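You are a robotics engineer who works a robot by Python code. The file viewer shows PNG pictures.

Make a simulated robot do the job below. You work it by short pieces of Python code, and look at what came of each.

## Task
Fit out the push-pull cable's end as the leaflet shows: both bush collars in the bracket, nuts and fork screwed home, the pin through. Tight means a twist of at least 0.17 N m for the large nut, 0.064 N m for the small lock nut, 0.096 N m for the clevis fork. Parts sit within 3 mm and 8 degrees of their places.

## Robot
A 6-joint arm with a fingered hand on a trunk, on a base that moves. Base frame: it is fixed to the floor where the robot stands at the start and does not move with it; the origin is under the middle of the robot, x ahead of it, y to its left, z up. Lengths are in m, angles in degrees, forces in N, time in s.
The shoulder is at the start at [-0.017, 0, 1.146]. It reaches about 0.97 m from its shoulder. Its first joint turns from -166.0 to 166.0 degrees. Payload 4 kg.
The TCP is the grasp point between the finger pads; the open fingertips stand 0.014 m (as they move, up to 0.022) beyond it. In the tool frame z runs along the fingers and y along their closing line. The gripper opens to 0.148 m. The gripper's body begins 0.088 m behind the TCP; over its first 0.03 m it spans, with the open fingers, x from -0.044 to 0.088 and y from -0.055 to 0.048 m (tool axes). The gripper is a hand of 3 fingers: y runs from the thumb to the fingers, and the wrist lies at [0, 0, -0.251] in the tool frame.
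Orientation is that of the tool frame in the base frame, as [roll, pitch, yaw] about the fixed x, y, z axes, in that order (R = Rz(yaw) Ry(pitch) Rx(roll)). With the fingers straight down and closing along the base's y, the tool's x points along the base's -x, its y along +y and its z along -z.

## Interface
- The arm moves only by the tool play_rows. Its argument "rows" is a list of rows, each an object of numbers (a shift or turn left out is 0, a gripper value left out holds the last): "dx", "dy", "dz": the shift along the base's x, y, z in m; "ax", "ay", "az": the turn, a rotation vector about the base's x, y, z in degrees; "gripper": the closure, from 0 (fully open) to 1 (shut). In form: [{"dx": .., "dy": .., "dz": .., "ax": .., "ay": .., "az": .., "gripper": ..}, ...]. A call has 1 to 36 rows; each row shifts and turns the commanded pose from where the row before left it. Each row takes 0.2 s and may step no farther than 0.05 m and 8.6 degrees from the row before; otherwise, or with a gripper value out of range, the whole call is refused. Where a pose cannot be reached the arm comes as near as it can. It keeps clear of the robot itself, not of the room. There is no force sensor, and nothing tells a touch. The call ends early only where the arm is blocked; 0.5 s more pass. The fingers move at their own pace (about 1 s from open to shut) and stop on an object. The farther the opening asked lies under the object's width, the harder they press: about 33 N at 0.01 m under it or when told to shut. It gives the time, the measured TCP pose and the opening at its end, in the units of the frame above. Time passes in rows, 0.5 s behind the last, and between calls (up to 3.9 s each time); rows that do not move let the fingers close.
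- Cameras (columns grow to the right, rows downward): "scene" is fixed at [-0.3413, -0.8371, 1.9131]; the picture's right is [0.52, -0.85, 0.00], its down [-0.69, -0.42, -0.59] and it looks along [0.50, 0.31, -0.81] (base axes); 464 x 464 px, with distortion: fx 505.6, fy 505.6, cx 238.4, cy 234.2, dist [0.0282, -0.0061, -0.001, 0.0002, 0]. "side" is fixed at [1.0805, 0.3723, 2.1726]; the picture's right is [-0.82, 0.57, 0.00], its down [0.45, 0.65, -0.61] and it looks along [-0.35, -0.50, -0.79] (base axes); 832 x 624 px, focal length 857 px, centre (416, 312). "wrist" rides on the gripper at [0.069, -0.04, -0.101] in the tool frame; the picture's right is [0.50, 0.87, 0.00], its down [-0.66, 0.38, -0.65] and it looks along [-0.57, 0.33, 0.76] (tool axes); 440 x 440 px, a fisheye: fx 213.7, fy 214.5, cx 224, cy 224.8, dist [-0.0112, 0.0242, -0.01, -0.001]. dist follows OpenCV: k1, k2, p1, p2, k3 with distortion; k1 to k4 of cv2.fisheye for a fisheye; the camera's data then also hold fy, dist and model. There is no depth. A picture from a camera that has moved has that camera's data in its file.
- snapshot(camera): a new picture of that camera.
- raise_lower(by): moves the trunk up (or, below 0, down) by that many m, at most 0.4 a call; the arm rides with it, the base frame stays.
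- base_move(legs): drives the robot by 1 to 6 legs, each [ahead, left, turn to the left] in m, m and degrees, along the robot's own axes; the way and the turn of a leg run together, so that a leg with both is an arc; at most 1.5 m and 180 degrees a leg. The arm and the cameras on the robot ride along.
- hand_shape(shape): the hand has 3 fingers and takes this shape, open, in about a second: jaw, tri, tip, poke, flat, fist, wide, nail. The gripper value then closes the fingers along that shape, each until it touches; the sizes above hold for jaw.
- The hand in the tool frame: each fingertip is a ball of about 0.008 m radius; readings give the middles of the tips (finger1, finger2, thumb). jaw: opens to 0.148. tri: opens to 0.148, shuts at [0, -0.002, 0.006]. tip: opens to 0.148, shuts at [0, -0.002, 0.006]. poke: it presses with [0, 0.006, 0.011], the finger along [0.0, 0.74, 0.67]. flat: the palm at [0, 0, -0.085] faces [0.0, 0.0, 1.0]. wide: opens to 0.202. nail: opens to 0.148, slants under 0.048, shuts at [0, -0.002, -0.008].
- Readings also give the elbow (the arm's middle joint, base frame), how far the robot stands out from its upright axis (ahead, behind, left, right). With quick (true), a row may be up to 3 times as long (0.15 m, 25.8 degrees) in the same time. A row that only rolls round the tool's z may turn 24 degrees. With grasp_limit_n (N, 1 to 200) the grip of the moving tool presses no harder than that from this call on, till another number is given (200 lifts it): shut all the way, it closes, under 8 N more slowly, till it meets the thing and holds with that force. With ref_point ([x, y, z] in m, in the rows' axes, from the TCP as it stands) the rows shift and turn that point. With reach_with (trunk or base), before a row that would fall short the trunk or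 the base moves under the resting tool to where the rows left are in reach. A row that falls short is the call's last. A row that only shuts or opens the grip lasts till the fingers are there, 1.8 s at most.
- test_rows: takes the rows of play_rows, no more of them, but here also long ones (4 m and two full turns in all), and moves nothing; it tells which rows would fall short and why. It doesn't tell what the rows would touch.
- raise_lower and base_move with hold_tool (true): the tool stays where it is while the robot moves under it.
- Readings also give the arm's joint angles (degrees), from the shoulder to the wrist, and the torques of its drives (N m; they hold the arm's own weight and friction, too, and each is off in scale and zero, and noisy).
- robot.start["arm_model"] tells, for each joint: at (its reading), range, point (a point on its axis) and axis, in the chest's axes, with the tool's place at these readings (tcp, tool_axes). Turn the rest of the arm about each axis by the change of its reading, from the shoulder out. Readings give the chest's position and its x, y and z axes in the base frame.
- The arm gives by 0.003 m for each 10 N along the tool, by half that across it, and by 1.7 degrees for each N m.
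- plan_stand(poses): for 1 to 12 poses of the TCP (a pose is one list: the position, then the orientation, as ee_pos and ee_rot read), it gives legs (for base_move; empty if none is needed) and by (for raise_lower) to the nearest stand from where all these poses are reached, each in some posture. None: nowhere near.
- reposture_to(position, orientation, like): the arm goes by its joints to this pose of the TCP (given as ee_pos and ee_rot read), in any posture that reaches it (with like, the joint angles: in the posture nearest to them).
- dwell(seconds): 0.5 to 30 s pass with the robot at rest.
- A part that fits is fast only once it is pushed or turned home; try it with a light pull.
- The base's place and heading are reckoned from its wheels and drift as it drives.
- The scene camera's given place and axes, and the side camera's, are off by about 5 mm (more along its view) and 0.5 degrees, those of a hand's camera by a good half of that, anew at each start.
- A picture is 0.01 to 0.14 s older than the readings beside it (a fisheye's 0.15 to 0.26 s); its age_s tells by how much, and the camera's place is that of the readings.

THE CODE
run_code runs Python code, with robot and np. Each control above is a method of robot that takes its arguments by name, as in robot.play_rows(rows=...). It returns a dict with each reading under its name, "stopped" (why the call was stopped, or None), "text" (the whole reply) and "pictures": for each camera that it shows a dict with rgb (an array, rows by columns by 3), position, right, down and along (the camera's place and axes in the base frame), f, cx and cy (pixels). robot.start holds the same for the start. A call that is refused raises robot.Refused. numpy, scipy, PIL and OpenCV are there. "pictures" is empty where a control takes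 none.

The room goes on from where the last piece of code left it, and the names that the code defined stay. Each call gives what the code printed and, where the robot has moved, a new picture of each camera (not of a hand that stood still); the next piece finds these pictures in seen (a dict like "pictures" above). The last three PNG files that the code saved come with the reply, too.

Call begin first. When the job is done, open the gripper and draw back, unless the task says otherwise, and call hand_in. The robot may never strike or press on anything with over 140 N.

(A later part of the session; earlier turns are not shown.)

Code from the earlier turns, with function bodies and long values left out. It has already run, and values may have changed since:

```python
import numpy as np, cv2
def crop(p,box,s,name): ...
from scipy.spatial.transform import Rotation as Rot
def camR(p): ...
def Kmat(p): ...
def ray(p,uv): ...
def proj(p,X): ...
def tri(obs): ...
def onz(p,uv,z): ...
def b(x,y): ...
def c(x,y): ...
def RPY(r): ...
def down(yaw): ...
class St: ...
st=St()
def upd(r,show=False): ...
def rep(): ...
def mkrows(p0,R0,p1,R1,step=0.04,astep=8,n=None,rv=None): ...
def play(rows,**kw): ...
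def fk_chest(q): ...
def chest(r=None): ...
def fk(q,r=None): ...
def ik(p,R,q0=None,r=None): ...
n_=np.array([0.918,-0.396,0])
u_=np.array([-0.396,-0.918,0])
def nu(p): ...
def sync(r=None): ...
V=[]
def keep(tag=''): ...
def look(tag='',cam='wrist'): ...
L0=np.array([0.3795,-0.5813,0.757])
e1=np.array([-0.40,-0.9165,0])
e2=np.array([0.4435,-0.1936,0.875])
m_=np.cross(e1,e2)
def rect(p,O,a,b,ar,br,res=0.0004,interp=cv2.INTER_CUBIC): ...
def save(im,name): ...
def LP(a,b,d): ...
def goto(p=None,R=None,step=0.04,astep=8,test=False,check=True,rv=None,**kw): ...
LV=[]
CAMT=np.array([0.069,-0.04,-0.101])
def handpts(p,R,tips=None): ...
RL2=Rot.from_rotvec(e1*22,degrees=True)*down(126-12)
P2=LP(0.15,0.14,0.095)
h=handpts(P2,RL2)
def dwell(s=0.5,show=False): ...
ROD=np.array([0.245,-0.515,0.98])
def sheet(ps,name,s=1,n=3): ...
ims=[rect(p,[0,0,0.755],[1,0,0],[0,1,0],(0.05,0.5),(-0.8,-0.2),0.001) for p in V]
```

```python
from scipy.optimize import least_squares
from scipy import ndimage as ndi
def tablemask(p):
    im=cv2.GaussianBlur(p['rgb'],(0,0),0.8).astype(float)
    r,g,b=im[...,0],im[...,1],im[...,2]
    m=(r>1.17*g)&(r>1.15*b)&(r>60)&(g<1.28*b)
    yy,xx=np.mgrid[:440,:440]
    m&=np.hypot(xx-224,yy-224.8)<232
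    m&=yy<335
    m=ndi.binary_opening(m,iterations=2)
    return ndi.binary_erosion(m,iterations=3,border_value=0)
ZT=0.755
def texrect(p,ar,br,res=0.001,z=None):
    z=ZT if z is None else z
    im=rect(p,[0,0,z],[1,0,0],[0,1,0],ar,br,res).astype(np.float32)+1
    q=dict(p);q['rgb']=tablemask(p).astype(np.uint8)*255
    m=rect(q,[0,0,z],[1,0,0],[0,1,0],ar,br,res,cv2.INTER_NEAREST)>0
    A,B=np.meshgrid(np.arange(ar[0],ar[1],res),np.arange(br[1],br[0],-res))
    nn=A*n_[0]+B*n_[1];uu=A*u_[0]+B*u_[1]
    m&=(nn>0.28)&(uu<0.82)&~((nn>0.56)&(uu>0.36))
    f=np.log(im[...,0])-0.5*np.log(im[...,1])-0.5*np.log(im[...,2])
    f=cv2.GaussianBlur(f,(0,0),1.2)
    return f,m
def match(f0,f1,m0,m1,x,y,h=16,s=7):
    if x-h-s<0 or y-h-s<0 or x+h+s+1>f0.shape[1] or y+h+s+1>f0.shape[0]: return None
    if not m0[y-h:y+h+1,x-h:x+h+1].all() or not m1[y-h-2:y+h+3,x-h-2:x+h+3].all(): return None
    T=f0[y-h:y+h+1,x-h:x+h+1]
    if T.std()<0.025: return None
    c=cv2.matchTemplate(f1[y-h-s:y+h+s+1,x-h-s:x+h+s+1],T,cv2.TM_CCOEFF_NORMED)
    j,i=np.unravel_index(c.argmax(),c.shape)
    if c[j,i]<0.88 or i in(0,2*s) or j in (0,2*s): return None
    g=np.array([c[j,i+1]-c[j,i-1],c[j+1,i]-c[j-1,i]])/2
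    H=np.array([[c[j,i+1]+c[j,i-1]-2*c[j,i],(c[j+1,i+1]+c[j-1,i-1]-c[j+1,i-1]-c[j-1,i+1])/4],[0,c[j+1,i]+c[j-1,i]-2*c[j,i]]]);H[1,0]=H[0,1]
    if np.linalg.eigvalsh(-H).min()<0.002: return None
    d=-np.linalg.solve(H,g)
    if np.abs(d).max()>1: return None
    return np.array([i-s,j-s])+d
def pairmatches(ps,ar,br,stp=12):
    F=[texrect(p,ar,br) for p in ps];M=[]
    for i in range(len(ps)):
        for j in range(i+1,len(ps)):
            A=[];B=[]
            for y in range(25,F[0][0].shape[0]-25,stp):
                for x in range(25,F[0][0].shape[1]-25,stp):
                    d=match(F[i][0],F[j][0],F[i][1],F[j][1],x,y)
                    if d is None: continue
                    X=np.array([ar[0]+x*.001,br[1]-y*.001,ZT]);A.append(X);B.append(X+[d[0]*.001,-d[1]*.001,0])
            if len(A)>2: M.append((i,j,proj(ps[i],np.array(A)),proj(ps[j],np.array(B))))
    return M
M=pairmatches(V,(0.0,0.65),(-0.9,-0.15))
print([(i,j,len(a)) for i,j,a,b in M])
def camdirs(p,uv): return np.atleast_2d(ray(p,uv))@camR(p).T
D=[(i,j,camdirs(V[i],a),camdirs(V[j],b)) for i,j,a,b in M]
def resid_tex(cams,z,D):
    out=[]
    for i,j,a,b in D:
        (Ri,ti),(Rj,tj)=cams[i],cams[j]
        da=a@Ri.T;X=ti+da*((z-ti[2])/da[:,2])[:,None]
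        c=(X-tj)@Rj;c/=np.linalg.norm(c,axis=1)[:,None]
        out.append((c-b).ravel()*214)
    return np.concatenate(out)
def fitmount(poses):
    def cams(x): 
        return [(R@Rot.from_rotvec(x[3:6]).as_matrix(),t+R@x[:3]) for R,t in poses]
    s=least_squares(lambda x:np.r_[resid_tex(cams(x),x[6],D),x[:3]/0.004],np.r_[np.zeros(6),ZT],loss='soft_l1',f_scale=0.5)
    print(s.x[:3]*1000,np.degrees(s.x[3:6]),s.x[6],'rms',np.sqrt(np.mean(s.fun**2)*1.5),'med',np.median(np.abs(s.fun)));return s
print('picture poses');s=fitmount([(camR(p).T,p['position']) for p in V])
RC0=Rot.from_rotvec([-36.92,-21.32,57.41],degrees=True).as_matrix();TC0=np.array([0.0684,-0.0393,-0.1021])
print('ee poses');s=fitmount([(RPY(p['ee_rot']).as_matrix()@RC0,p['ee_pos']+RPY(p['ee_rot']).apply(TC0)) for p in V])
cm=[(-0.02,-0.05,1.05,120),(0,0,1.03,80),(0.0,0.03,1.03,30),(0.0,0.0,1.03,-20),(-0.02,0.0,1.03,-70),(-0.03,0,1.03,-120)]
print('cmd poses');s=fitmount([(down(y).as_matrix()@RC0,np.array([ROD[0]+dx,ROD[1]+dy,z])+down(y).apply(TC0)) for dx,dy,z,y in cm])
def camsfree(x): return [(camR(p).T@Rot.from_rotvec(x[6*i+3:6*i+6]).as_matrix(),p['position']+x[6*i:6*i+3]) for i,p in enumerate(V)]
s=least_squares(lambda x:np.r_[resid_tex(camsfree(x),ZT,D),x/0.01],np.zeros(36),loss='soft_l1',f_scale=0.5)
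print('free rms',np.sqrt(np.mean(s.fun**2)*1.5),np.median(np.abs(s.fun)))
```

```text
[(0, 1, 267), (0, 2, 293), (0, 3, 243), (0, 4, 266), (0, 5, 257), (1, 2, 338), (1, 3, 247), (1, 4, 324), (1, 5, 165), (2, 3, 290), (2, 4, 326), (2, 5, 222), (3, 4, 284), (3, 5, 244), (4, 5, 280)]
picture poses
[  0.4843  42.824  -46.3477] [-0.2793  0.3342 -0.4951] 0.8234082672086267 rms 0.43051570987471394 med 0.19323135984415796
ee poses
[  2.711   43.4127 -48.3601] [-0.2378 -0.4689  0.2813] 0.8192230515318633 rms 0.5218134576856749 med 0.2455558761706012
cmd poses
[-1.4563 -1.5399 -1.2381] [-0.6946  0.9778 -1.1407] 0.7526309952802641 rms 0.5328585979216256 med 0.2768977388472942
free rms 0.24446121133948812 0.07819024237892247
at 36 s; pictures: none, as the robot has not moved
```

```python
def zoom(p,X,half=30,s=8,marks=(),gam=1.0,uv=None):
    c=proj(p,X) if uv is None else np.array(uv,float)
    x0,y0=int(round(c[0]))-half,int(round(c[1]))-half
    Mx=np.array([[1/s,0,x0+0.5/s-0.5],[0,1/s,y0+0.5/s-0.5]])
    im=cv2.warpAffine(p['rgb'],Mx,(2*half*s,2*half*s),flags=cv2.INTER_CUBIC|cv2.WARP_INVERSE_MAP)
    if gam!=1: im=(255*(im/255.)**gam).astype(np.uint8)
    for mk in marks:
        q=np.atleast_2d(proj(p,mk));q=(q-[x0,y0]+0.5)*s-0.5
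        for w in q: cv2.circle(im,(int(round(w[0])),int(round(w[1]))),1 if len(q)>1 else 2,(0,255,0),-1)
    cv2.putText(im,f'{x0},{y0} s{s}',(3,14),0,0.45,(255,255,0),1)
    return im
tipuv=[(333,191),(792-528,214),(1348-1056,245),(277,735-528),(784-528,706-528),(1277-1056,726-528)]
X,e=tri([(p,np.array(uv)/1.2-0.1) for p,uv in zip(V,tipuv)]);print(X,e)
pg=[(273,156),(767-528,193),None,(307,709-528),(830-528,659-528),(1311-1056,645-528)]
print(tri([(p,np.array(uv)/1.2-0.1) for p,uv in zip(V,pg) if uv]))
sheet([zoom(p,[X[0],X[1],0.94],45,5,[X]) for p in V],'a.png')
```

```text
[ 0.2471 -0.5205  0.9748] [[-1.3, 0.6], [1.5, 0.6], [1.3, -1.4], [-0.0, 0.0], [1.4, 0.8], [2.2, 1.7]]
(array([ 0.2299, -0.5608,  0.862 ]), [[-0.7, 0.5], [1.4, -0.4], [-0.1, 0.1], [1.0, -0.0], [0.7, 0.8]])
at 36 s; pictures: a.png
```

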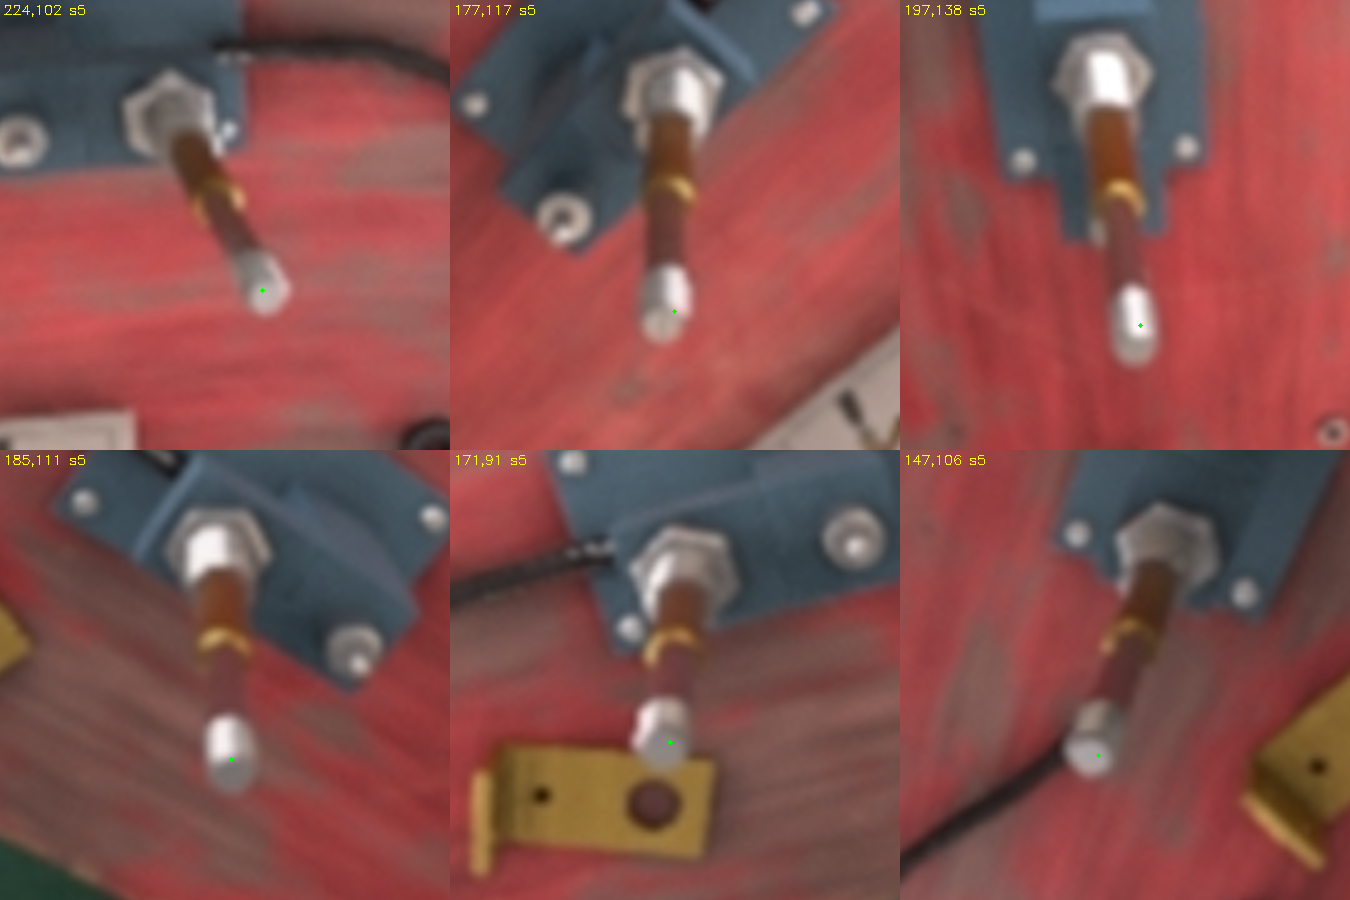

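```python
def tilt(yaw,ang):
    d=np.array([np.cos(np.radians(yaw+210)),np.sin(np.radians(yaw+210)),0])
    return Rot.from_rotvec(np.cross([0,0,-1.],d)*ang,degrees=True)*down(yaw)
ROD=np.array([0.247,-0.5205,0.977])
def above(z): return np.array([ROD[0],ROD[1],z])
goto(above(1.03),-54)
for yaw in (-54,36,110):
    goto(above(1.02),yaw)
    goto(above(1.02),tilt(yaw,33));dwell();look('cal')
    goto(above(0.962));dwell(0.5,True);look('rodside')
    goto(above(1.02))
    goto(above(1.02),yaw)
ps=[p for p in V if p['tag']=='rodside']
ims=[]
for p in ps:
    d=ROD-p['position'];d[2]=0;d/=np.linalg.norm(d);a=np.cross(d,[0,0,1])
    ims.append(rect(p,above(0),a,[0,0,1],(-0.035,0.055),(0.82,1.0),0.0002))
sheet(ims,'a.png');sheet(ps,'b.png')
```

```text
t 41.8 pos [0.2486, -0.5201, 0.9618] rot [162.0, 28.2, -58.4] w 0.1478 | cmd [ 0.247  -0.5205  0.962 ] [162.   28.1 -58.5] 
  q [30.8, 42.6, 0.0, 82.8, -1.1, 82.0, 112.6] tq [1.13, -22.39, -0.01, -5.03, -0.06, 0.55, 0.0] tips [[0.0719, 0.0401, 0.0057], [-0.0707, 0.0405, 0.0061], [0.0004, -0.0817, 0.0062]]
t 50.0 pos [0.2482, -0.5204, 0.9628] rot [161.8, 28.1, 31.4] w 0.1478 | cmd [ 0.247  -0.5205  0.962 ] [162.   28.1  31.5] 
  q [15.4, 26.5, 0.0, 114.6, -44.3, 47.6, 73.3] tq [0.52, -17.85, 0.16, -4.19, -0.27, 0.38, -0.02] tips [[0.0719, 0.0401, 0.0057], [-0.0707, 0.0405, 0.0061], [0.0004, -0.0817, 0.0062]]
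Traceback (most recent call last):
  File "code16", line 11, in <module>
    goto(above(0.962));dwell(0.5,True);look('rodside')
    ~~~~^^^^^^^^^^^^^^
  File "code9", line 11, in goto
    if 'would fall short' in t: raise Exception(t)
                                ^^^^^^^^^^^^^^^^^^
Exception: would fall short: row 1, 2 (row 1: the arm can't take that pose from this posture; short by 0.017 m and 0.0 degrees; another posture of the arm reaches the last pose; with reach_with the robot looks for a place from which the rows are in reach)
fingertips at the last pose, as now bent (base frame): [[0.269, -0.444, 0.936], [0.304, -0.567, 0.998], [0.177, -0.553, 0.935]]
at 57 s; pictures: scene, wrist, side
```

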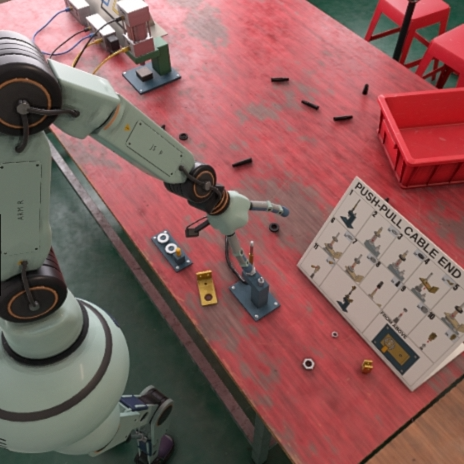

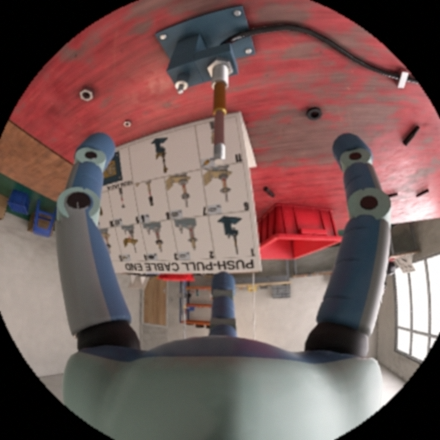

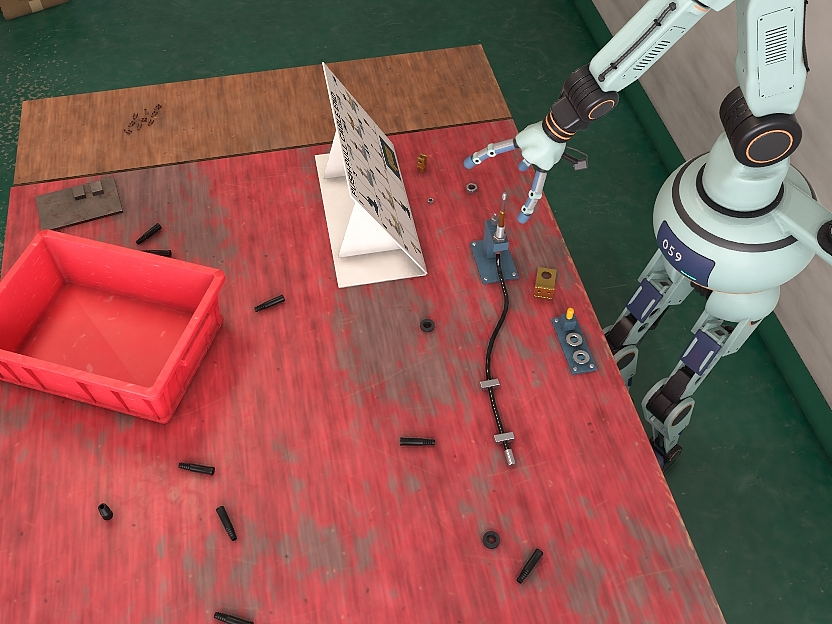

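```python
rep()
goto(above(1.03),110);rep()
ps=[p for p in V if p['tag']=='rodside']+[V[-1]]
def sideview(p,zr=(0.82,1.0),ar=(-0.035,0.055),res=0.0002,C=None,ticks=0.01,gam=1):
    C=ROD if C is None else np.array(C)
    d=C-p['position'];d[2]=0;d/=np.linalg.norm(d);a=np.cross(d,[0,0,1])
    im=rect(p,[C[0],C[1],0],a,[0,0,1],ar,zr,res)
    if gam!=1: im=(255*(im/255.)**gam).astype(np.uint8)
    for z in np.arange(np.ceil(zr[0]/ticks)*ticks,zr[1],ticks):
        y=int(round((zr[1]-z)/res));cv2.line(im,(0,y),(12,y),(255,255,0),1);cv2.putText(im,f'{z*1000:.0f}',(14,y+4),0,0.4,(255,255,0),1)
    x=int(round(-ar[0]/res));cv2.line(im,(x,0),(x,15),(0,255,0),1);cv2.line(im,(x,im.shape[0]-15),(x,im.shape[0]),(0,255,0),1)
    return im
sheet([sideview(p) for p in ps],'a.png');sheet(ps,'b.png')
```

```text
t 56.7 pos [0.2476, -0.5193, 1.0198] rot [163.1, 25.8, 105.9] w 0.1478 | cmd [ 0.247  -0.5205  1.02  ] [162.   28.1 105.5] 
  q [31.1, 5.7, 0.0, 136.4, -25.8, 2.8, -24.6] tq [0.55, -11.44, 0.1, -4.93, 0.08, -0.34, -0.03] tips [[0.0719, 0.0401, 0.0057], [-0.0707, 0.0405, 0.0061], [0.0004, -0.0817, 0.0062]]
t 58.3 pos [0.2479, -0.5203, 1.0301] rot [-178.9, -2.5, 109.6] w 0.1478 | cmd [ 0.247  -0.5205  1.03  ] [180.   0. 110.] 
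  q [34.0, 17.4, 0.0, 108.2, 5.1, 51.9, -57.0] tq [0.75, -16.19, 0.14, -5.31, 0.03, 0.01, 0.0] tips [[0.0719, 0.0401, 0.0057], [-0.0707, 0.0405, 0.0061], [0.0004, -0.0817, 0.0062]]
at 58 s; pictures: scene, wrist, side, a.png, b.png
```

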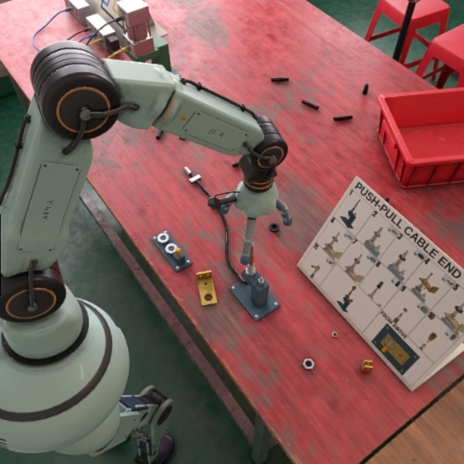

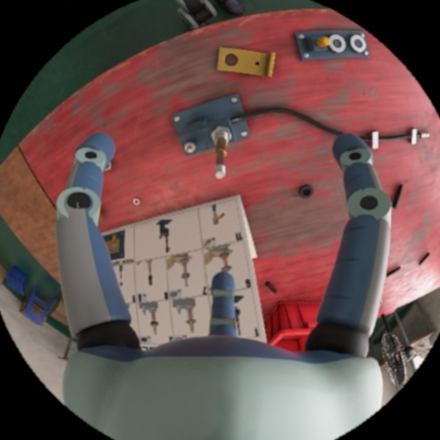

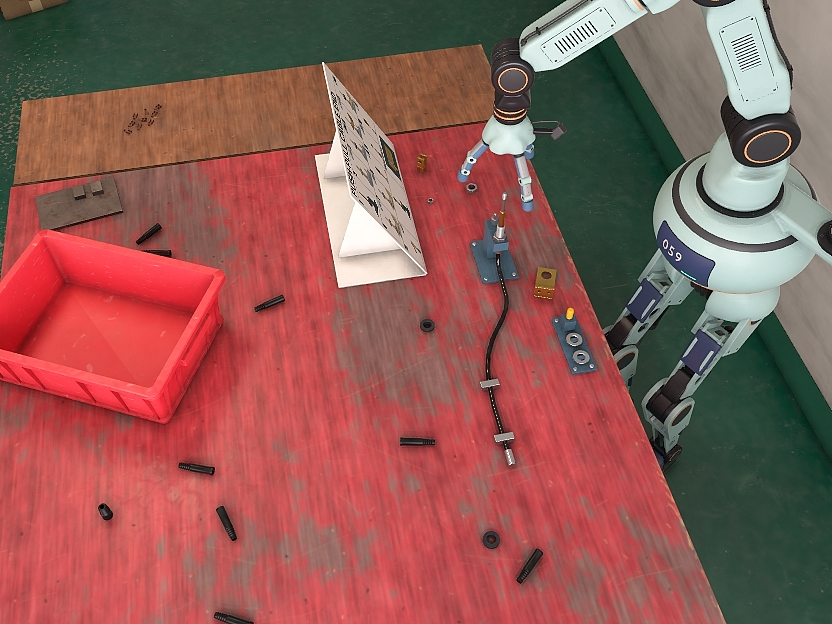

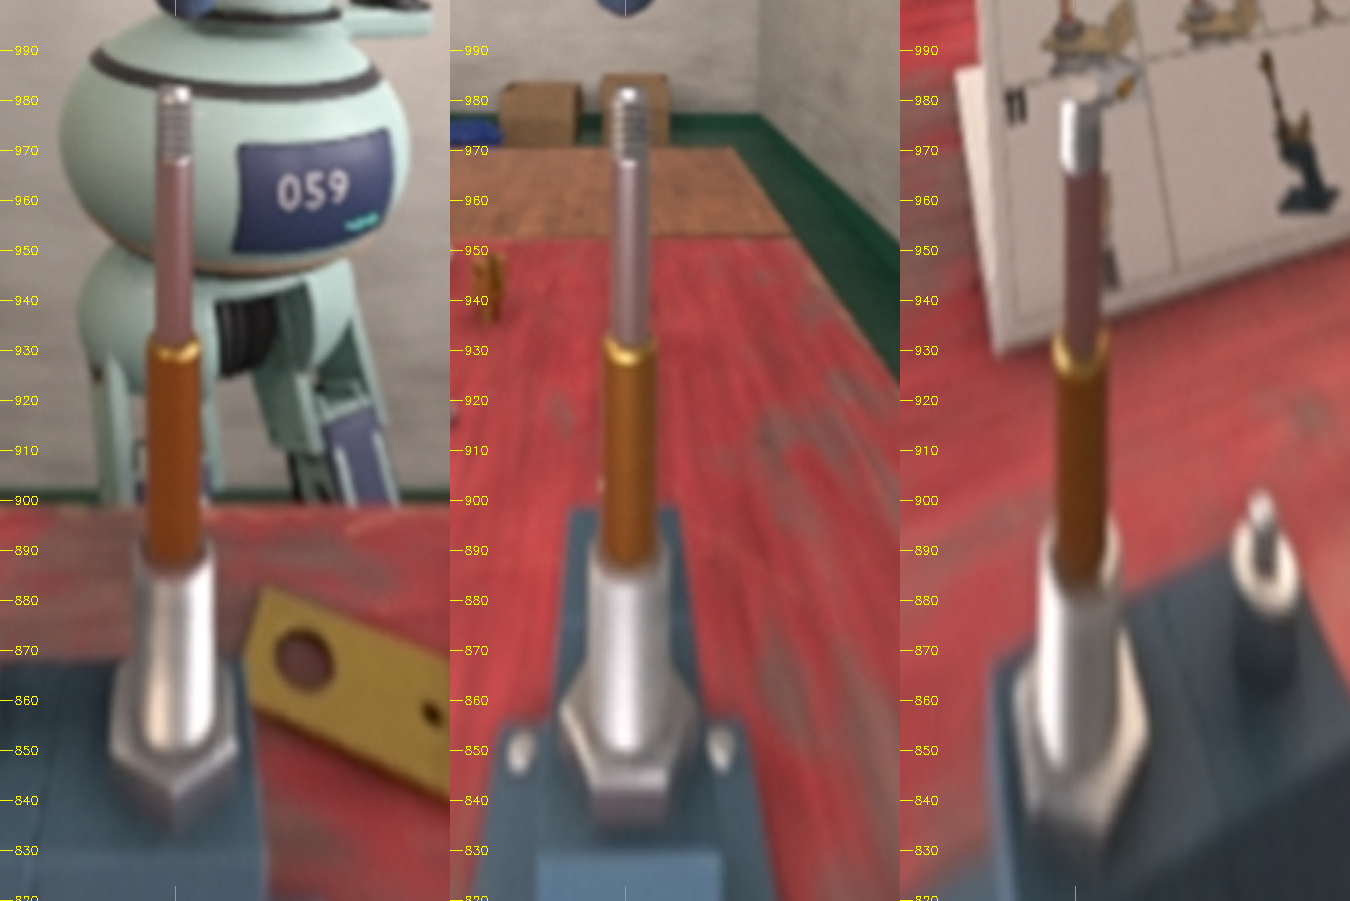

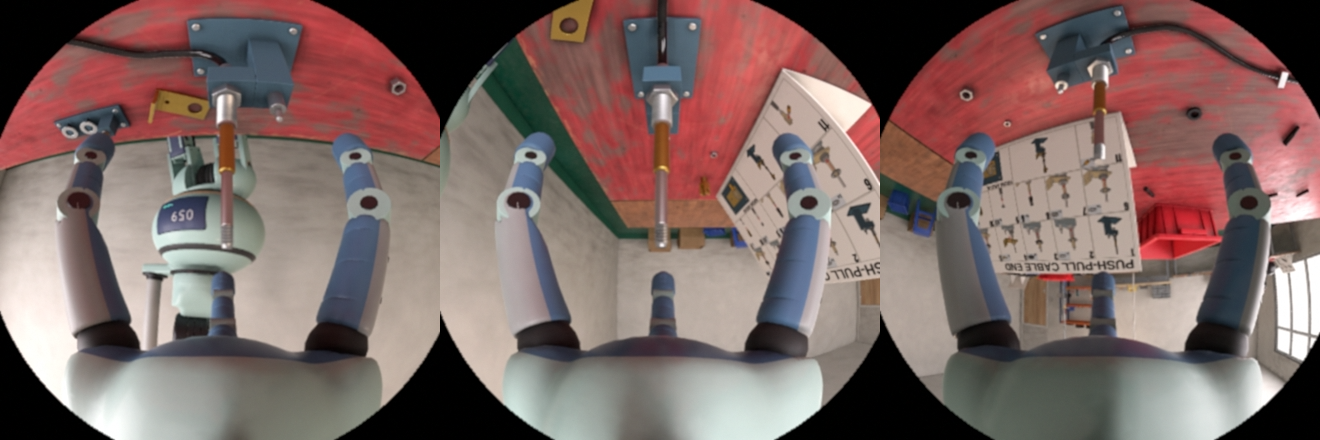

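```python
def errs():
    r=st.r
    return np.array(r['ee_pos'])-st.p,(RPY(r['ee_rot'])*st.R.inv()).as_rotvec(degrees=True)
dwell(0.5,True)
sync();goto(above(1.03),110);dwell(0.5,True);look('cal')
M=pairmatches(V,(0.0,0.65),(-0.9,-0.15),stp=16)
print([(i,j,len(a)) for i,j,a,b in M])
D=[(i,j,camdirs(V[i],a),camdirs(V[j],b)) for i,j,a,b in M]
N=len(V)
def camsBA(x):
    out=[]
    for i,p in enumerate(V):
        R=camR(p).T;y=x[7+6*i:13+6*i]
        out.append((Rot.from_rotvec(y[3:]).as_matrix()@R@Rot.from_rotvec(x[3:6]).as_matrix(),p['position']+R@x[:3]+y[:3]))
    return out
w=np.tile([1/0.0005]*3+[1/np.radians(0.1)]*3,N)
def fBA(x):
    r=resid_tex(camsBA(x),x[6],D)/0.4
    r=r/np.sqrt(np.sqrt(1+r*r))
    return np.r_[r,x[7:]*w,x[:3]/0.004]
s=least_squares(fBA,np.r_[np.zeros(6),ZT,np.zeros(6*N)],x_scale=0.001)
x=s.x;print(x[:3]*1000,np.degrees(x[3:6]),x[6]);y=x[7:].reshape(-1,6);print(np.c_[y[:,:3]*1000,np.degrees(y[:,3:])].round(2))
print('sd',np.sqrt(np.diag(np.linalg.inv(s.jac.T@s.jac)))[:7]*1000, np.median(np.abs(resid_tex(camsBA(x),x[6],D))))
```

```text
t 58.8 pos [0.2481, -0.5203, 1.0299] rot [-178.9, -2.5, 109.6] w 0.1478 | cmd [ 0.247  -0.5205  1.03  ] [180.   0. 110.] 
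  q [34.0, 17.3, 0.0, 108.3, 5.1, 51.8, -57.0] tq [0.83, -16.33, 0.11, -5.26, 0.01, 0.03, 0.02] tips [[0.0719, 0.0401, 0.0057], [-0.0707, 0.0405, 0.0061], [0.0004, -0.0817, 0.0062]]
t 60.0 pos [0.2465, -0.5202, 1.0297] rot [-179.9, -0.1, 110.2] w 0.1478 | cmd [ 0.247  -0.5205  1.03  ] [-180.    0.  110.] 
  q [33.9, 15.8, 0.0, 110.7, 4.6, 48.4, -57.0] tq [0.9, -15.33, 0.14, -5.67, -0.04, 0.06, 0.03] tips [[0.0719, 0.0401, 0.0057], [-0.0707, 0.0405, 0.0061], [0.0004, -0.0817, 0.0062]]
[(0, 1, 162), (0, 2, 167), (0, 3, 137), (0, 4, 155), (0, 5, 152), (0, 6, 84), (0, 7, 66), (0, 8, 110), (0, 9, 93), (0, 10, 112), (0, 11, 241), (1, 2, 203), (1, 3, 141), (1, 4, 191), (1, 5, 96), (1, 6, 56), (1, 7, 50), (1, 8, 94), (1, 9, 81), (1, 10, 169), (1, 11, 171), (2, 3, 161), (2, 4, 184), (2, 5, 125), (2, 6, 68), (2, 7, 56), (2, 8, 125), (2, 9, 113), (2, 10, 130), (2, 11, 186), (3, 4, 159), (3, 5, 141), (3, 6, 85), (3, 7, 75), (3, 8, 96), (3, 9, 86), (3, 10, 78), (3, 11, 148), (4, 5, 156), (4, 6, 69), (4, 7, 58), (4, 8, 113), (4, 9, 97), (4, 10, 135), (4, 11, 150), (5, 6, 64), (5, 7, 55), (5, 8, 81), (5, 9, 78), (5, 10, 92), (5, 11, 143), (6, 7, 73), (6, 8, 60), (6, 9, 53), (6, 10, 13), (6, 11, 70), (7, 8, 51), (7, 9, 43), (7, 10, 13), (7, 11, 62), (8, 9, 125), (8, 10, 33), (8, 11, 90), (9, 10, 27), (9, 11, 83), (10, 11, 134)]
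[1.2171 1.3846 0.6341] [-0.3842 -0.1075 -0.0617] 0.7613876089924313
[[-0.09  0.47  0.5  -0.06  0.03 -0.08]
 [ 0.2  -0.36 -0.02 -0.02 -0.05  0.04]
 [ 0.69 -0.38 -0.54 -0.01 -0.02  0.02]
 [-0.26  0.03 -0.52 -0.13  0.01  0.03]
 [-0.25 -1.57  0.72 -0.01  0.03 -0.09]
 [ 0.12  0.77  0.09 -0.11 -0.   -0.06]
 [ 0.85  0.8   0.02 -0.01 -0.06 -0.09]
 [-0.22  0.58 -0.03 -0.08 -0.02  0.09]
 [ 0.25  1.06  0.19 -0.04 -0.01  0.07]
 [-0.65 -1.23 -0.35 -0.01  0.08  0.01]
 [-0.37 -0.07 -0.15 -0.07  0.09 -0.  ]
 [-0.27 -0.11  0.1  -0.12  0.    0.03]]
sd [0.2377 0.473  0.7443 0.5579 1.525  1.1741 1.3516] 0.07558618775077505
at 60 s; pictures: scene, wrist, side
```

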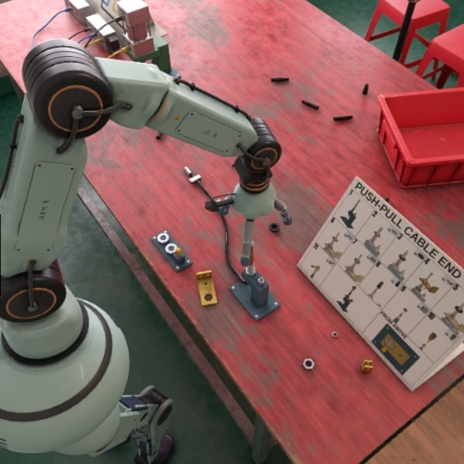

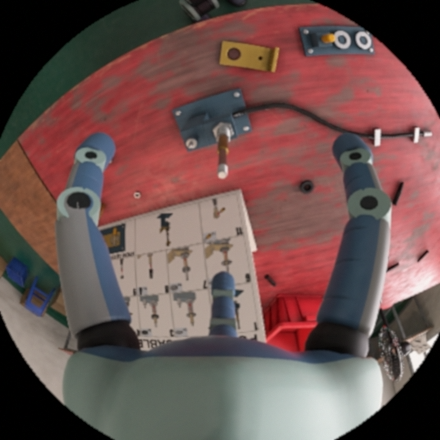

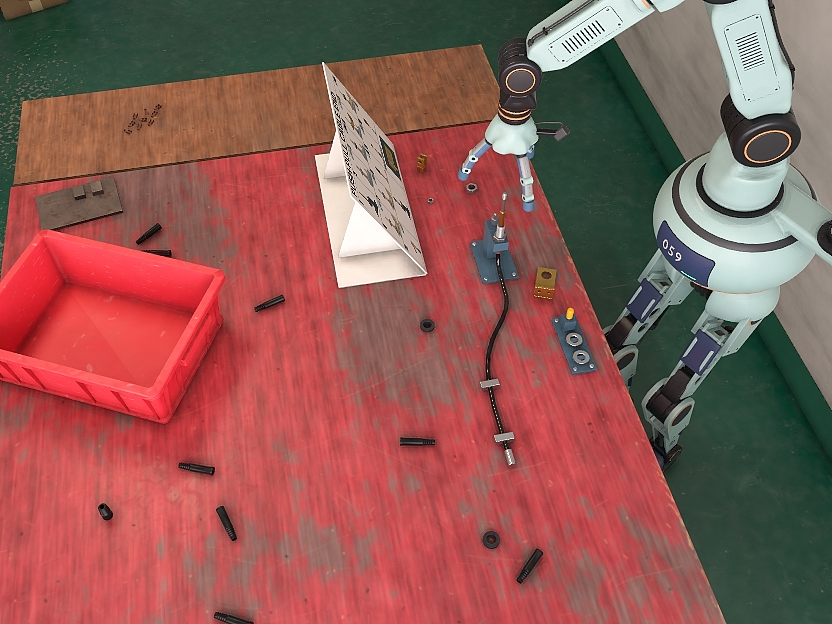

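```python
goto([0.2,-0.42,1.03],110)
def grip(g,n=1,**kw):
    return play([dict(gripper=g)]+[dict()]*(n-1) if n>1 else [dict(gripper=g)],**kw)
SH={};pics=[]
for sh in ['jaw','tri','tip','nail']:
    upd(robot.hand_shape(shape=sh));print(sh,st.r['grip_width'],st.r['fingertips']);SH[sh]=[(0,st.r['grip_width'],st.r['fingertips'])]
    for g in (0.3,0.5,0.7,0.8,0.9,1.0):
        grip(g);print(' ',g,st.r['grip_width'],st.r['fingertips']);SH[sh].append((g,st.r['grip_width'],st.r['fingertips']))
        if g in(0.8,1.0):
            p=look(sh);V.pop();pics.append(p)
    grip(0)
sheet([zoom(p,None,90,2,uv=(224,190)) for p in pics],'a.png',n=4)
```

```text
jaw 0.1478 [[0.0719, 0.0401, 0.0057], [-0.0707, 0.0405, 0.0061], [0.0004, -0.0817, 0.0062]]
  0.3 0.1026 [[0.0507, 0.0287, 0.0064], [-0.0508, 0.0288, 0.0064], [0.0003, -0.0599, 0.0062]]
  0.5 0.0727 [[0.0386, 0.0224, 0.0062], [-0.038, 0.0223, 0.0059], [0.0003, -0.0445, 0.0065]]
  0.7 0.043 [[0.022, 0.0131, 0.0043], [-0.0234, 0.0135, 0.0049], [-0.0003, -0.0276, 0.0049]]
  0.8 0.0292 [[0.0203, 0.0102, 0.0054], [-0.0194, 0.0104, 0.0056], [-0.0003, -0.0229, 0.0061]]
  0.9 0.0157 [[0.0121, 0.0063, 0.0042], [-0.0111, 0.0068, 0.0057], [-0.0001, -0.0137, 0.0049]]
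  1.0 0.0001 [[0.0051, 0.0042, 0.0059], [-0.0039, 0.0037, 0.0057], [-0.0001, -0.0054, 0.0054]]
tri 0.1469 [[0.0703, 0.041, 0.0055], [-0.0714, 0.041, 0.0058], [-0.0002, -0.0823, 0.0062]]
  0.3 0.1027 [[0.0504, 0.0297, 0.0063], [-0.0505, 0.03, 0.0061], [-0.0006, -0.0598, 0.0066]]
  0.5 0.0729 [[0.0384, 0.022, 0.0058], [-0.0373, 0.0229, 0.0059], [0.0004, -0.0447, 0.0055]]
  0.7 0.0445 [[0.0257, 0.0151, 0.0052], [-0.0246, 0.0146, 0.0063], [0.0003, -0.0301, 0.0061]]
  0.8 0.0286 [[0.0192, 0.0107, 0.0054], [-0.018, 0.0105, 0.0049], [-0.0003, -0.0218, 0.0059]]
  0.9 0.0149 [[0.0068, 0.0035, 0.0025], [-0.0075, 0.0036, 0.0021], [0.0001, -0.0096, 0.0031]]
  1.0 0.0 [[0.0043, 0.0043, 0.0061], [-0.0055, 0.0041, 0.0061], [-0.0003, -0.0047, 0.0058]]
tip 0.1473 [[0.0713, 0.0413, 0.0058], [-0.0711, 0.0412, 0.0052], [-0.0004, -0.0822, 0.0058]]
  0.3 0.1007 [[0.0516, 0.0305, 0.0062], [-0.0507, 0.0299, 0.006], [-0.0005, -0.0593, 0.0056]]
  0.5 0.0728 [[0.0379, 0.022, 0.0053], [-0.0394, 0.0222, 0.0052], [-0.0002, -0.0445, 0.006]]
  0.7 0.0447 [[0.0244, 0.0145, 0.0053], [-0.0259, 0.0144, 0.0064], [0.0003, -0.0303, 0.0062]]
  0.8 0.0305 [[0.0196, 0.0107, 0.0047], [-0.0196, 0.0112, 0.0051], [0.0001, -0.0223, 0.0062]]
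  0.9 0.0155 [[0.012, 0.0067, 0.0053], [-0.011, 0.0062, 0.0053], [-0.0006, -0.0149, 0.0047]]
  1.0 0.0001 [[0.0057, 0.0046, 0.0068], [-0.0055, 0.0044, 0.0059], [-0.0001, -0.0044, 0.0054]]
nail 0.1479 [[0.0714, 0.0409, 0.0061], [-0.0707, 0.0403, 0.0057], [0.0008, -0.0818, 0.0062]]
  0.3 0.1025 [[0.0519, 0.0301, 0.006], [-0.0509, 0.03, 0.0064], [0.0002, -0.0602, 0.0059]]
  0.5 0.0712 [[0.0352, 0.0199, 0.0046], [-0.0356, 0.0194, 0.0047], [-0.0002, -0.0423, 0.0045]]
  0.7 0.0427 [[0.0272, 0.0152, -0.0082], [-0.026, 0.0149, -0.0092], [-0.0001, -0.0302, -0.0079]]
  0.8 0.0282 [[0.0174, 0.0107, -0.0094], [-0.0178, 0.0113, -0.0087], [0.0001, -0.0223, -0.0096]]
  0.9 0.0134 [[0.0113, 0.0072, -0.0091], [-0.0123, 0.0068, -0.0091], [0.0, -0.0148, -0.0084]]
  1.0 0.0 [[0.0059, 0.004, -0.0085], [-0.0063, 0.0039, -0.0084], [0.0002, -0.0056, -0.0083]]
at 101 s; pictures: scene, wrist, side, a.png
```

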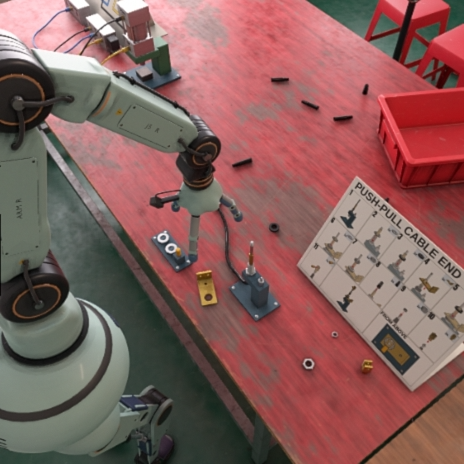

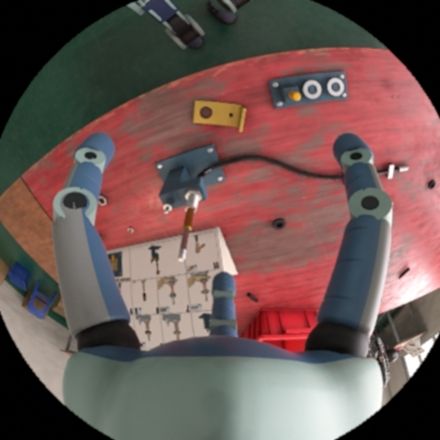

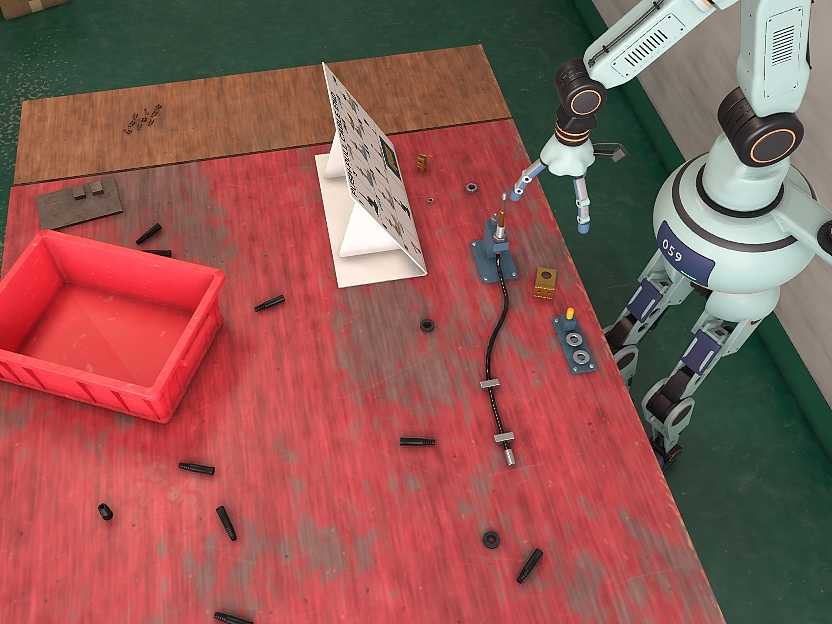

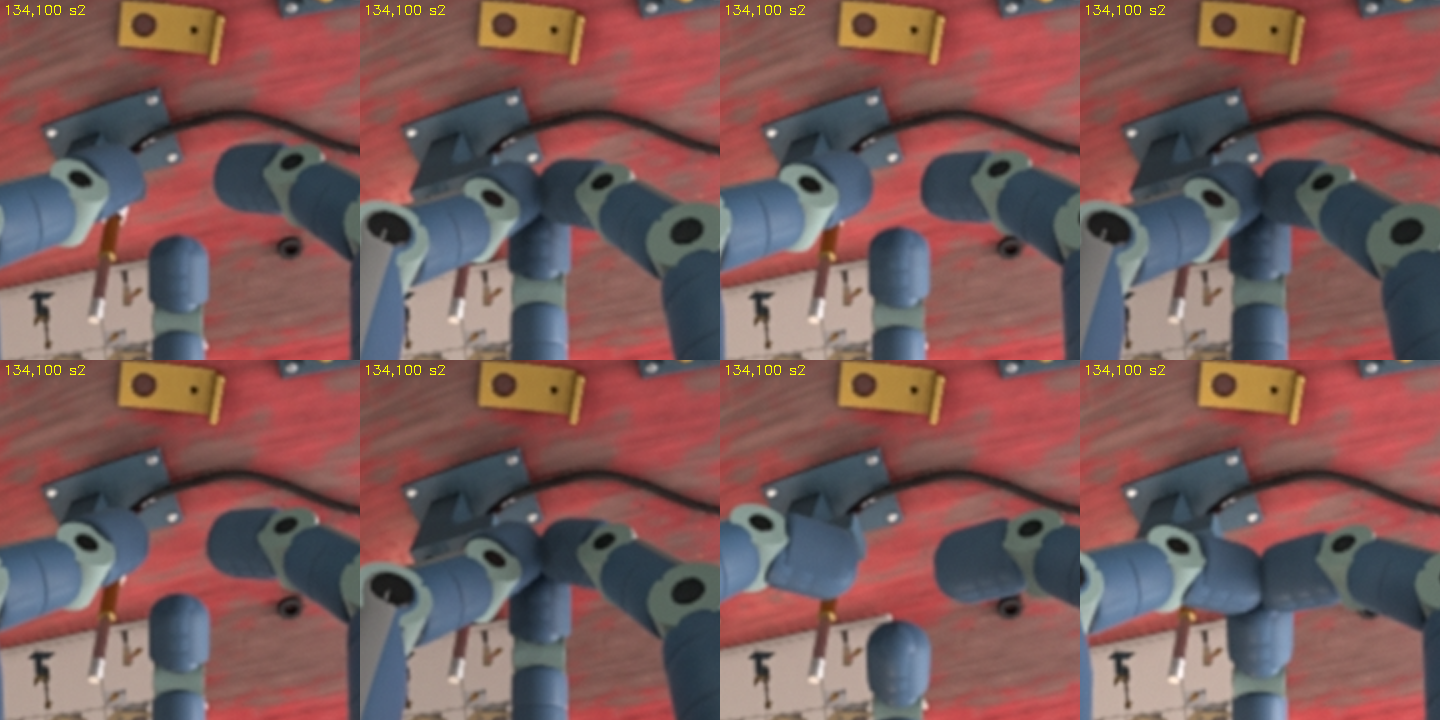

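```python
upd(robot.hand_shape(shape='tri'))
OFF=np.array([0.002,-0.006,0])
PT={'w1':(0.2578,-0.2255,0.772),'w2':(0.2411,-0.266,0.772),'pin':(0.2252,-0.3057,0.81),'br':(0.1709,-0.4335,0.765),'bush1':(0.4593,-0.468,0.765),'bignut':(0.1443,-0.7358,0.765),'smallnut':(0.2469,-0.7567,0.763),'fork':(0.2017,-0.854,0.79),'bush2':(0.6324,-0.0315,0.765)}
PT={k:np.array(v)+OFF for k,v in PT.items()}
for k,v in PT.items(): print(k,ik(v+[0,0,0.005],down(30),[30,30,0,100,0,40,0]))
print(ik(above(0.89),down(30),[30,30,0,100,0,40,0]))
```

```text
w1 (array([ -6.4,  42.7,   0. , 122.7,  -4.6,   8.5,  70.7]), 0.0)
w2 (array([ -0.7,  41.9,   0. , 126.2,  -0.7,   5.7,  61.1]), 0.0)
pin (array([  5.5,  35.1,   0. , 130.5,   4.2,   8.2,  50.2]), 0.0)
br (array([ 27.1,  43. ,   0. , 130.9,  77.2,   2.9, -44.3]), 0.0)
bush1 (array([18. , 62.8,  0. , 68.1,  2.8, 43.2, 39.9]), 0.0)
bignut (array([57.8, 56.2,  0. , 91.3, 10.7, 29.6, -7.2]), 0.0)
smallnut (array([50.9, 64. ,  0. , 70.4,  7.2, 41.9,  3.7]), 0.0)
fork (array([59.2, 70.8,  0. , 51.2,  6.5, 55. , -3. ]), 0.0)
bush2 (array([-17.2,  85.9,   0. ,  15.2,  -1.8,  68.9,  77.4]), 0.0765)
(array([ 32.8,  31.1,   0. , 114.8,   6.9,  29. ,  21.1]), 0.0)
at 102 s; pictures: scene, wrist, side
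```

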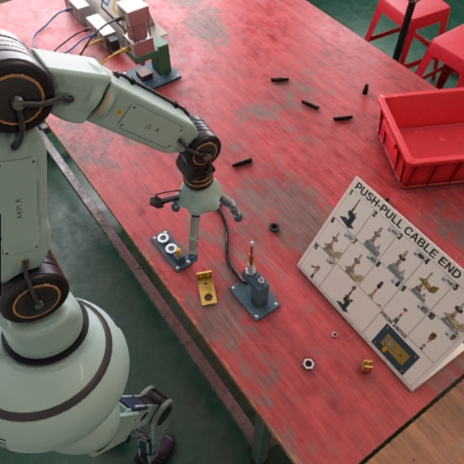

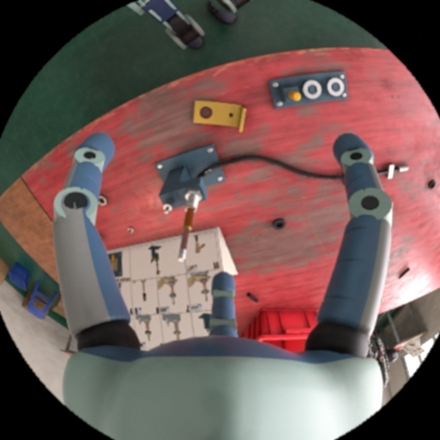

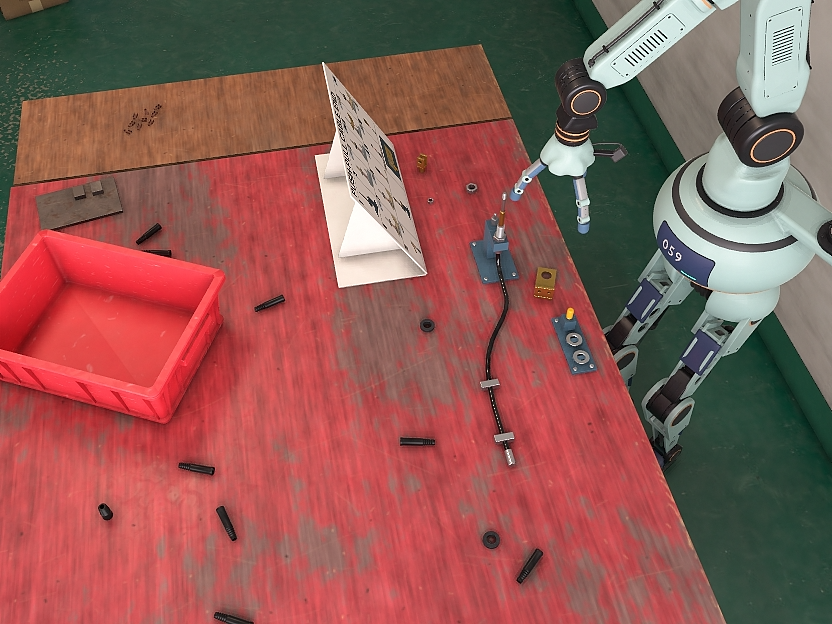

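```python
goto([0.25,-0.33,1.06],110)
r=upd(robot.raise_lower(by=-0.06));sync();print(r['text'])
for k,v in PT.items(): print(k,ik(v+[0,0,0.005],down(30),[30,30,0,100,0,40,0]))
```

```text
time: 104.3
ee_pos: [0.2519, -0.3289, 1.0011]
ee_rot: [-179.9, 0.0, 110.1]
grip_width: 0.1465
shape: tri
fingertips: [[0.0707, 0.0406, 0.0056], [-0.0707, 0.0411, 0.0061], [0.0007, -0.0814, 0.0059]]
joint angles: [8.3, 2.4, 0.0, 118.1, 1.8, 50.3, -29.6]
joint torques: [0.01, -12.99, 0.15, -5.48, 0.01, 0.01, 0.03]
elbow: [-0.0349, -0.2804, 1.4425]
trunk travel left (down, up): [-0.234, 0.083]
robot x, y, heading: [-0.1166, -0.2761, -0.3]
stands out: [0.442, 0.298, 0.348, 0.26]
chest position: [-0.1795, -0.2741, 1.0887]
chest axes: [[0.9865, -0.0031, -0.1638], [0.0031, 1.0, 0.0], [0.1638, -0.0006, 0.9865]]
w1 (array([ -6.1,  30.8,   0. , 122.1,  -3.3,  17.7,  68.9]), 0.0)
w2 (array([ -0.5,  29.5,   0. , 125.7,  -0.3,  15.3,  60.6]), 0.0)
pin (array([  5.5,  22.8,   0. , 129. ,   2.8,  18.9,  51.7]), 0.0)
br (array([ 26.5,  30. ,   0. , 131.1,  22. ,  11.3,  12. ]), 0.0)
bush1 (array([17.9, 55.1,  0. , 65.8,  3.7, 50.2, 39.8]), 0.0)
bignut (array([56.9, 47.7,  0. , 91.5, 13.4, 36.3, -7.6]), 0.0)
smallnut (array([50.2, 56.4,  0. , 69.9,  9.7, 48. ,  3.4]), 0.0)
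fork (array([58.6, 64.4,  0. , 49.7,  9.2, 61.2, -2.9]), 0.0)
bush2 (array([-17. ,  80.1,   0. ,  11.7,  -2.7,  71.4,  77. ]), 0.0783)
at 104 s; pictures: scene, wrist, side
```

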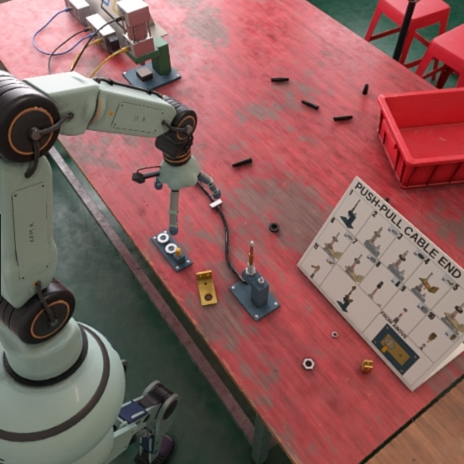

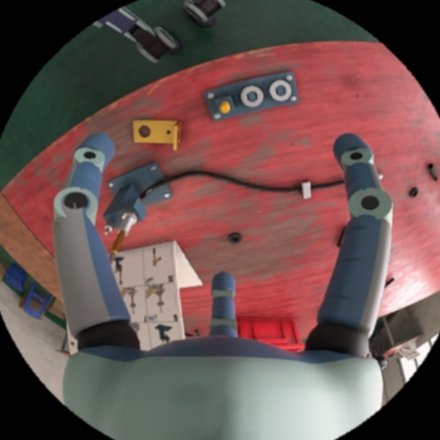

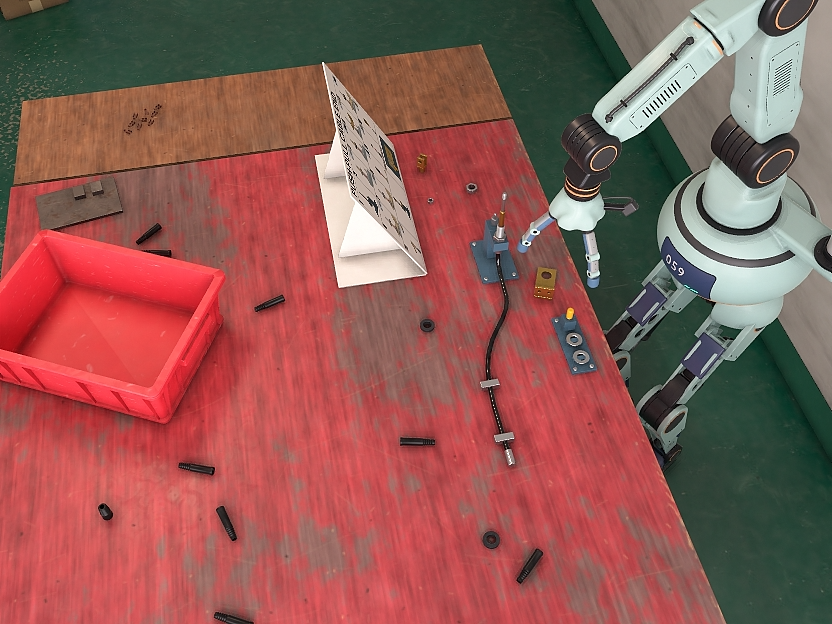

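```python
def handspheres(w):
    rt=w/2+0.008;out=[]
    for a in (30,150,270):
        d=np.array([np.cos(np.radians(a)),np.sin(np.radians(a)),0]);z=np.array([0,0,1.])
        ch=[d*0.035-z*0.1,d*(0.05+0.45*rt)-z*0.05,d*(rt+0.01)-z*0.018,d*rt+z*0.006];rr=[0.018,0.014,0.011,0.0085]
        for k in range(3):
            for t in np.linspace(0,1,5): out.append(np.r_[ch[k]*(1-t)+ch[k+1]*t,rr[k]*(1-t)+rr[k+1]*t])
    for z in (-0.135,-0.17,-0.21,-0.25): out.append([0,0,z,0.052])
    for t in np.linspace(0,1,4): out.append(np.r_[np.array([0.075,-0.043,-0.115])*t+np.array([0.035,-0.02,-0.15])*(1-t),0.024])
    return np.array(out)
def segd(P,a,b):
    a=np.array(a);b=np.array(b);t=np.clip((P-a)@(b-a)/((b-a)@(b-a)),0,1);return np.linalg.norm(P-a-t[:,None]*(b-a),axis=1)
OBS={'rod':(above(0.85),above(0.978),0.006),'post':((0.231,-0.558,0.76),(0.231,-0.558,0.845),0.026),'arm':(above(0.838),(0.231,-0.558,0.838),0.024),'peg':((0.23,-0.561,0.85),(0.23,-0.561,0.875),0.006),
 'pin':((0.227,-0.312,0.76),(0.227,-0.312,0.815),0.008),'fork':((0.204,-0.86,0.76),(0.204,-0.86,0.8),0.013)}
def clear(p,R,w=None,skip=()):
    w=st.r['grip_width'] if w is None else w
    H=handspheres(w);P=np.array(p)+R.apply(H[:,:3]);o={}
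    for k,(a,b,r) in OBS.items():
        if k not in skip: o[k]=(segd(P,a,b)-r-H[:,3]).min()
    Q=P-L0;cl=L0+np.clip(Q@e1,0,0.42)[:,None]*e1+np.clip(Q@e2,0,0.3)[:,None]*e2
    o['leaf']=(np.linalg.norm(P-cl,axis=1)-H[:,3]).min()
    if 'table' not in skip: o['table']=(P[:,2]-H[:,3]).min()-0.76
    k=min(o,key=o.get);return round(o[k],4),k
def pathclear(p,R,w=None,skip=(),rv=None):
    R=down(R) if np.isscalar(R) else R
    rv=(R*st.R.inv()).as_rotvec(degrees=True) if rv is None else np.array(rv,float)
    return min(clear(st.p+(np.array(p)-st.p)*t,Rot.from_rotvec(rv*t,degrees=True)*st.R,w,skip) for t in np.linspace(0,1,25))
def go(p=None,R=None,margin=0.008,skip=(),rv=None,**kw):
    p=st.p if p is None else np.array(p,float);R=st.R if R is None else (down(R) if np.isscalar(R) else R)
    c=pathclear(p,R,skip=skip,rv=rv)
    if c[0]<margin: raise Exception(f'clearance {c}')
    return goto(p,R,rv=rv,**kw)
def look(tag='',cam='wrist',store=True):
    r=robot.snapshot(camera=cam)
    p=dict(r['pictures'][cam])
    src=r if 'ee_pos' in r else st.r
    p['ee_pos']=np.array(src['ee_pos']);p['ee_rot']=np.array(src['ee_rot']);p['tag']=tag;p['q']=src['joint angles'];p['tips']=np.array(src['fingertips']);p['w']=src['grip_width'];p['t']=src['time']
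    p['cp']=st.p.copy();p['cR']=st.R
    if cam=='wrist' and store: V.append(p)
    return p
for yaw in (110,36,-54):
    go([0.255,-0.245,0.855],yaw);dwell();look('w');print(errs())
go([0.40,-0.38,0.9],-20)
for yaw in (-20,50,120):
    go([0.45,-0.455,0.815],yaw);dwell();look('b1');print(errs())
sheet(V[-6:],'a.png',1.2)
```

```text
(array([-0.0014, -0.0013, -0.0005]), array([ 0.1966, -0.2477, -0.0003]))
(array([-0.0025, -0.001 , -0.002 ]), array([-0.1985,  0.1029,  0.1002]))
(array([-0.0032, -0.0009, -0.0021]), array([-0.1985,  0.103 , -0.0002]))
(array([-0.002 , -0.0013, -0.0015]), array([-0.2222, -0.0252, -0.2002]))
(array([-0.0014,  0.0004, -0.0019]), array([-0.0393, -0.3584,  0.0995]))
(array([-0.0019,  0.0009, -0.0017]), array([ 0.0498, -0.0867, -0.2   ]))
at 121 s; pictures: scene, wrist, side, a.png
```

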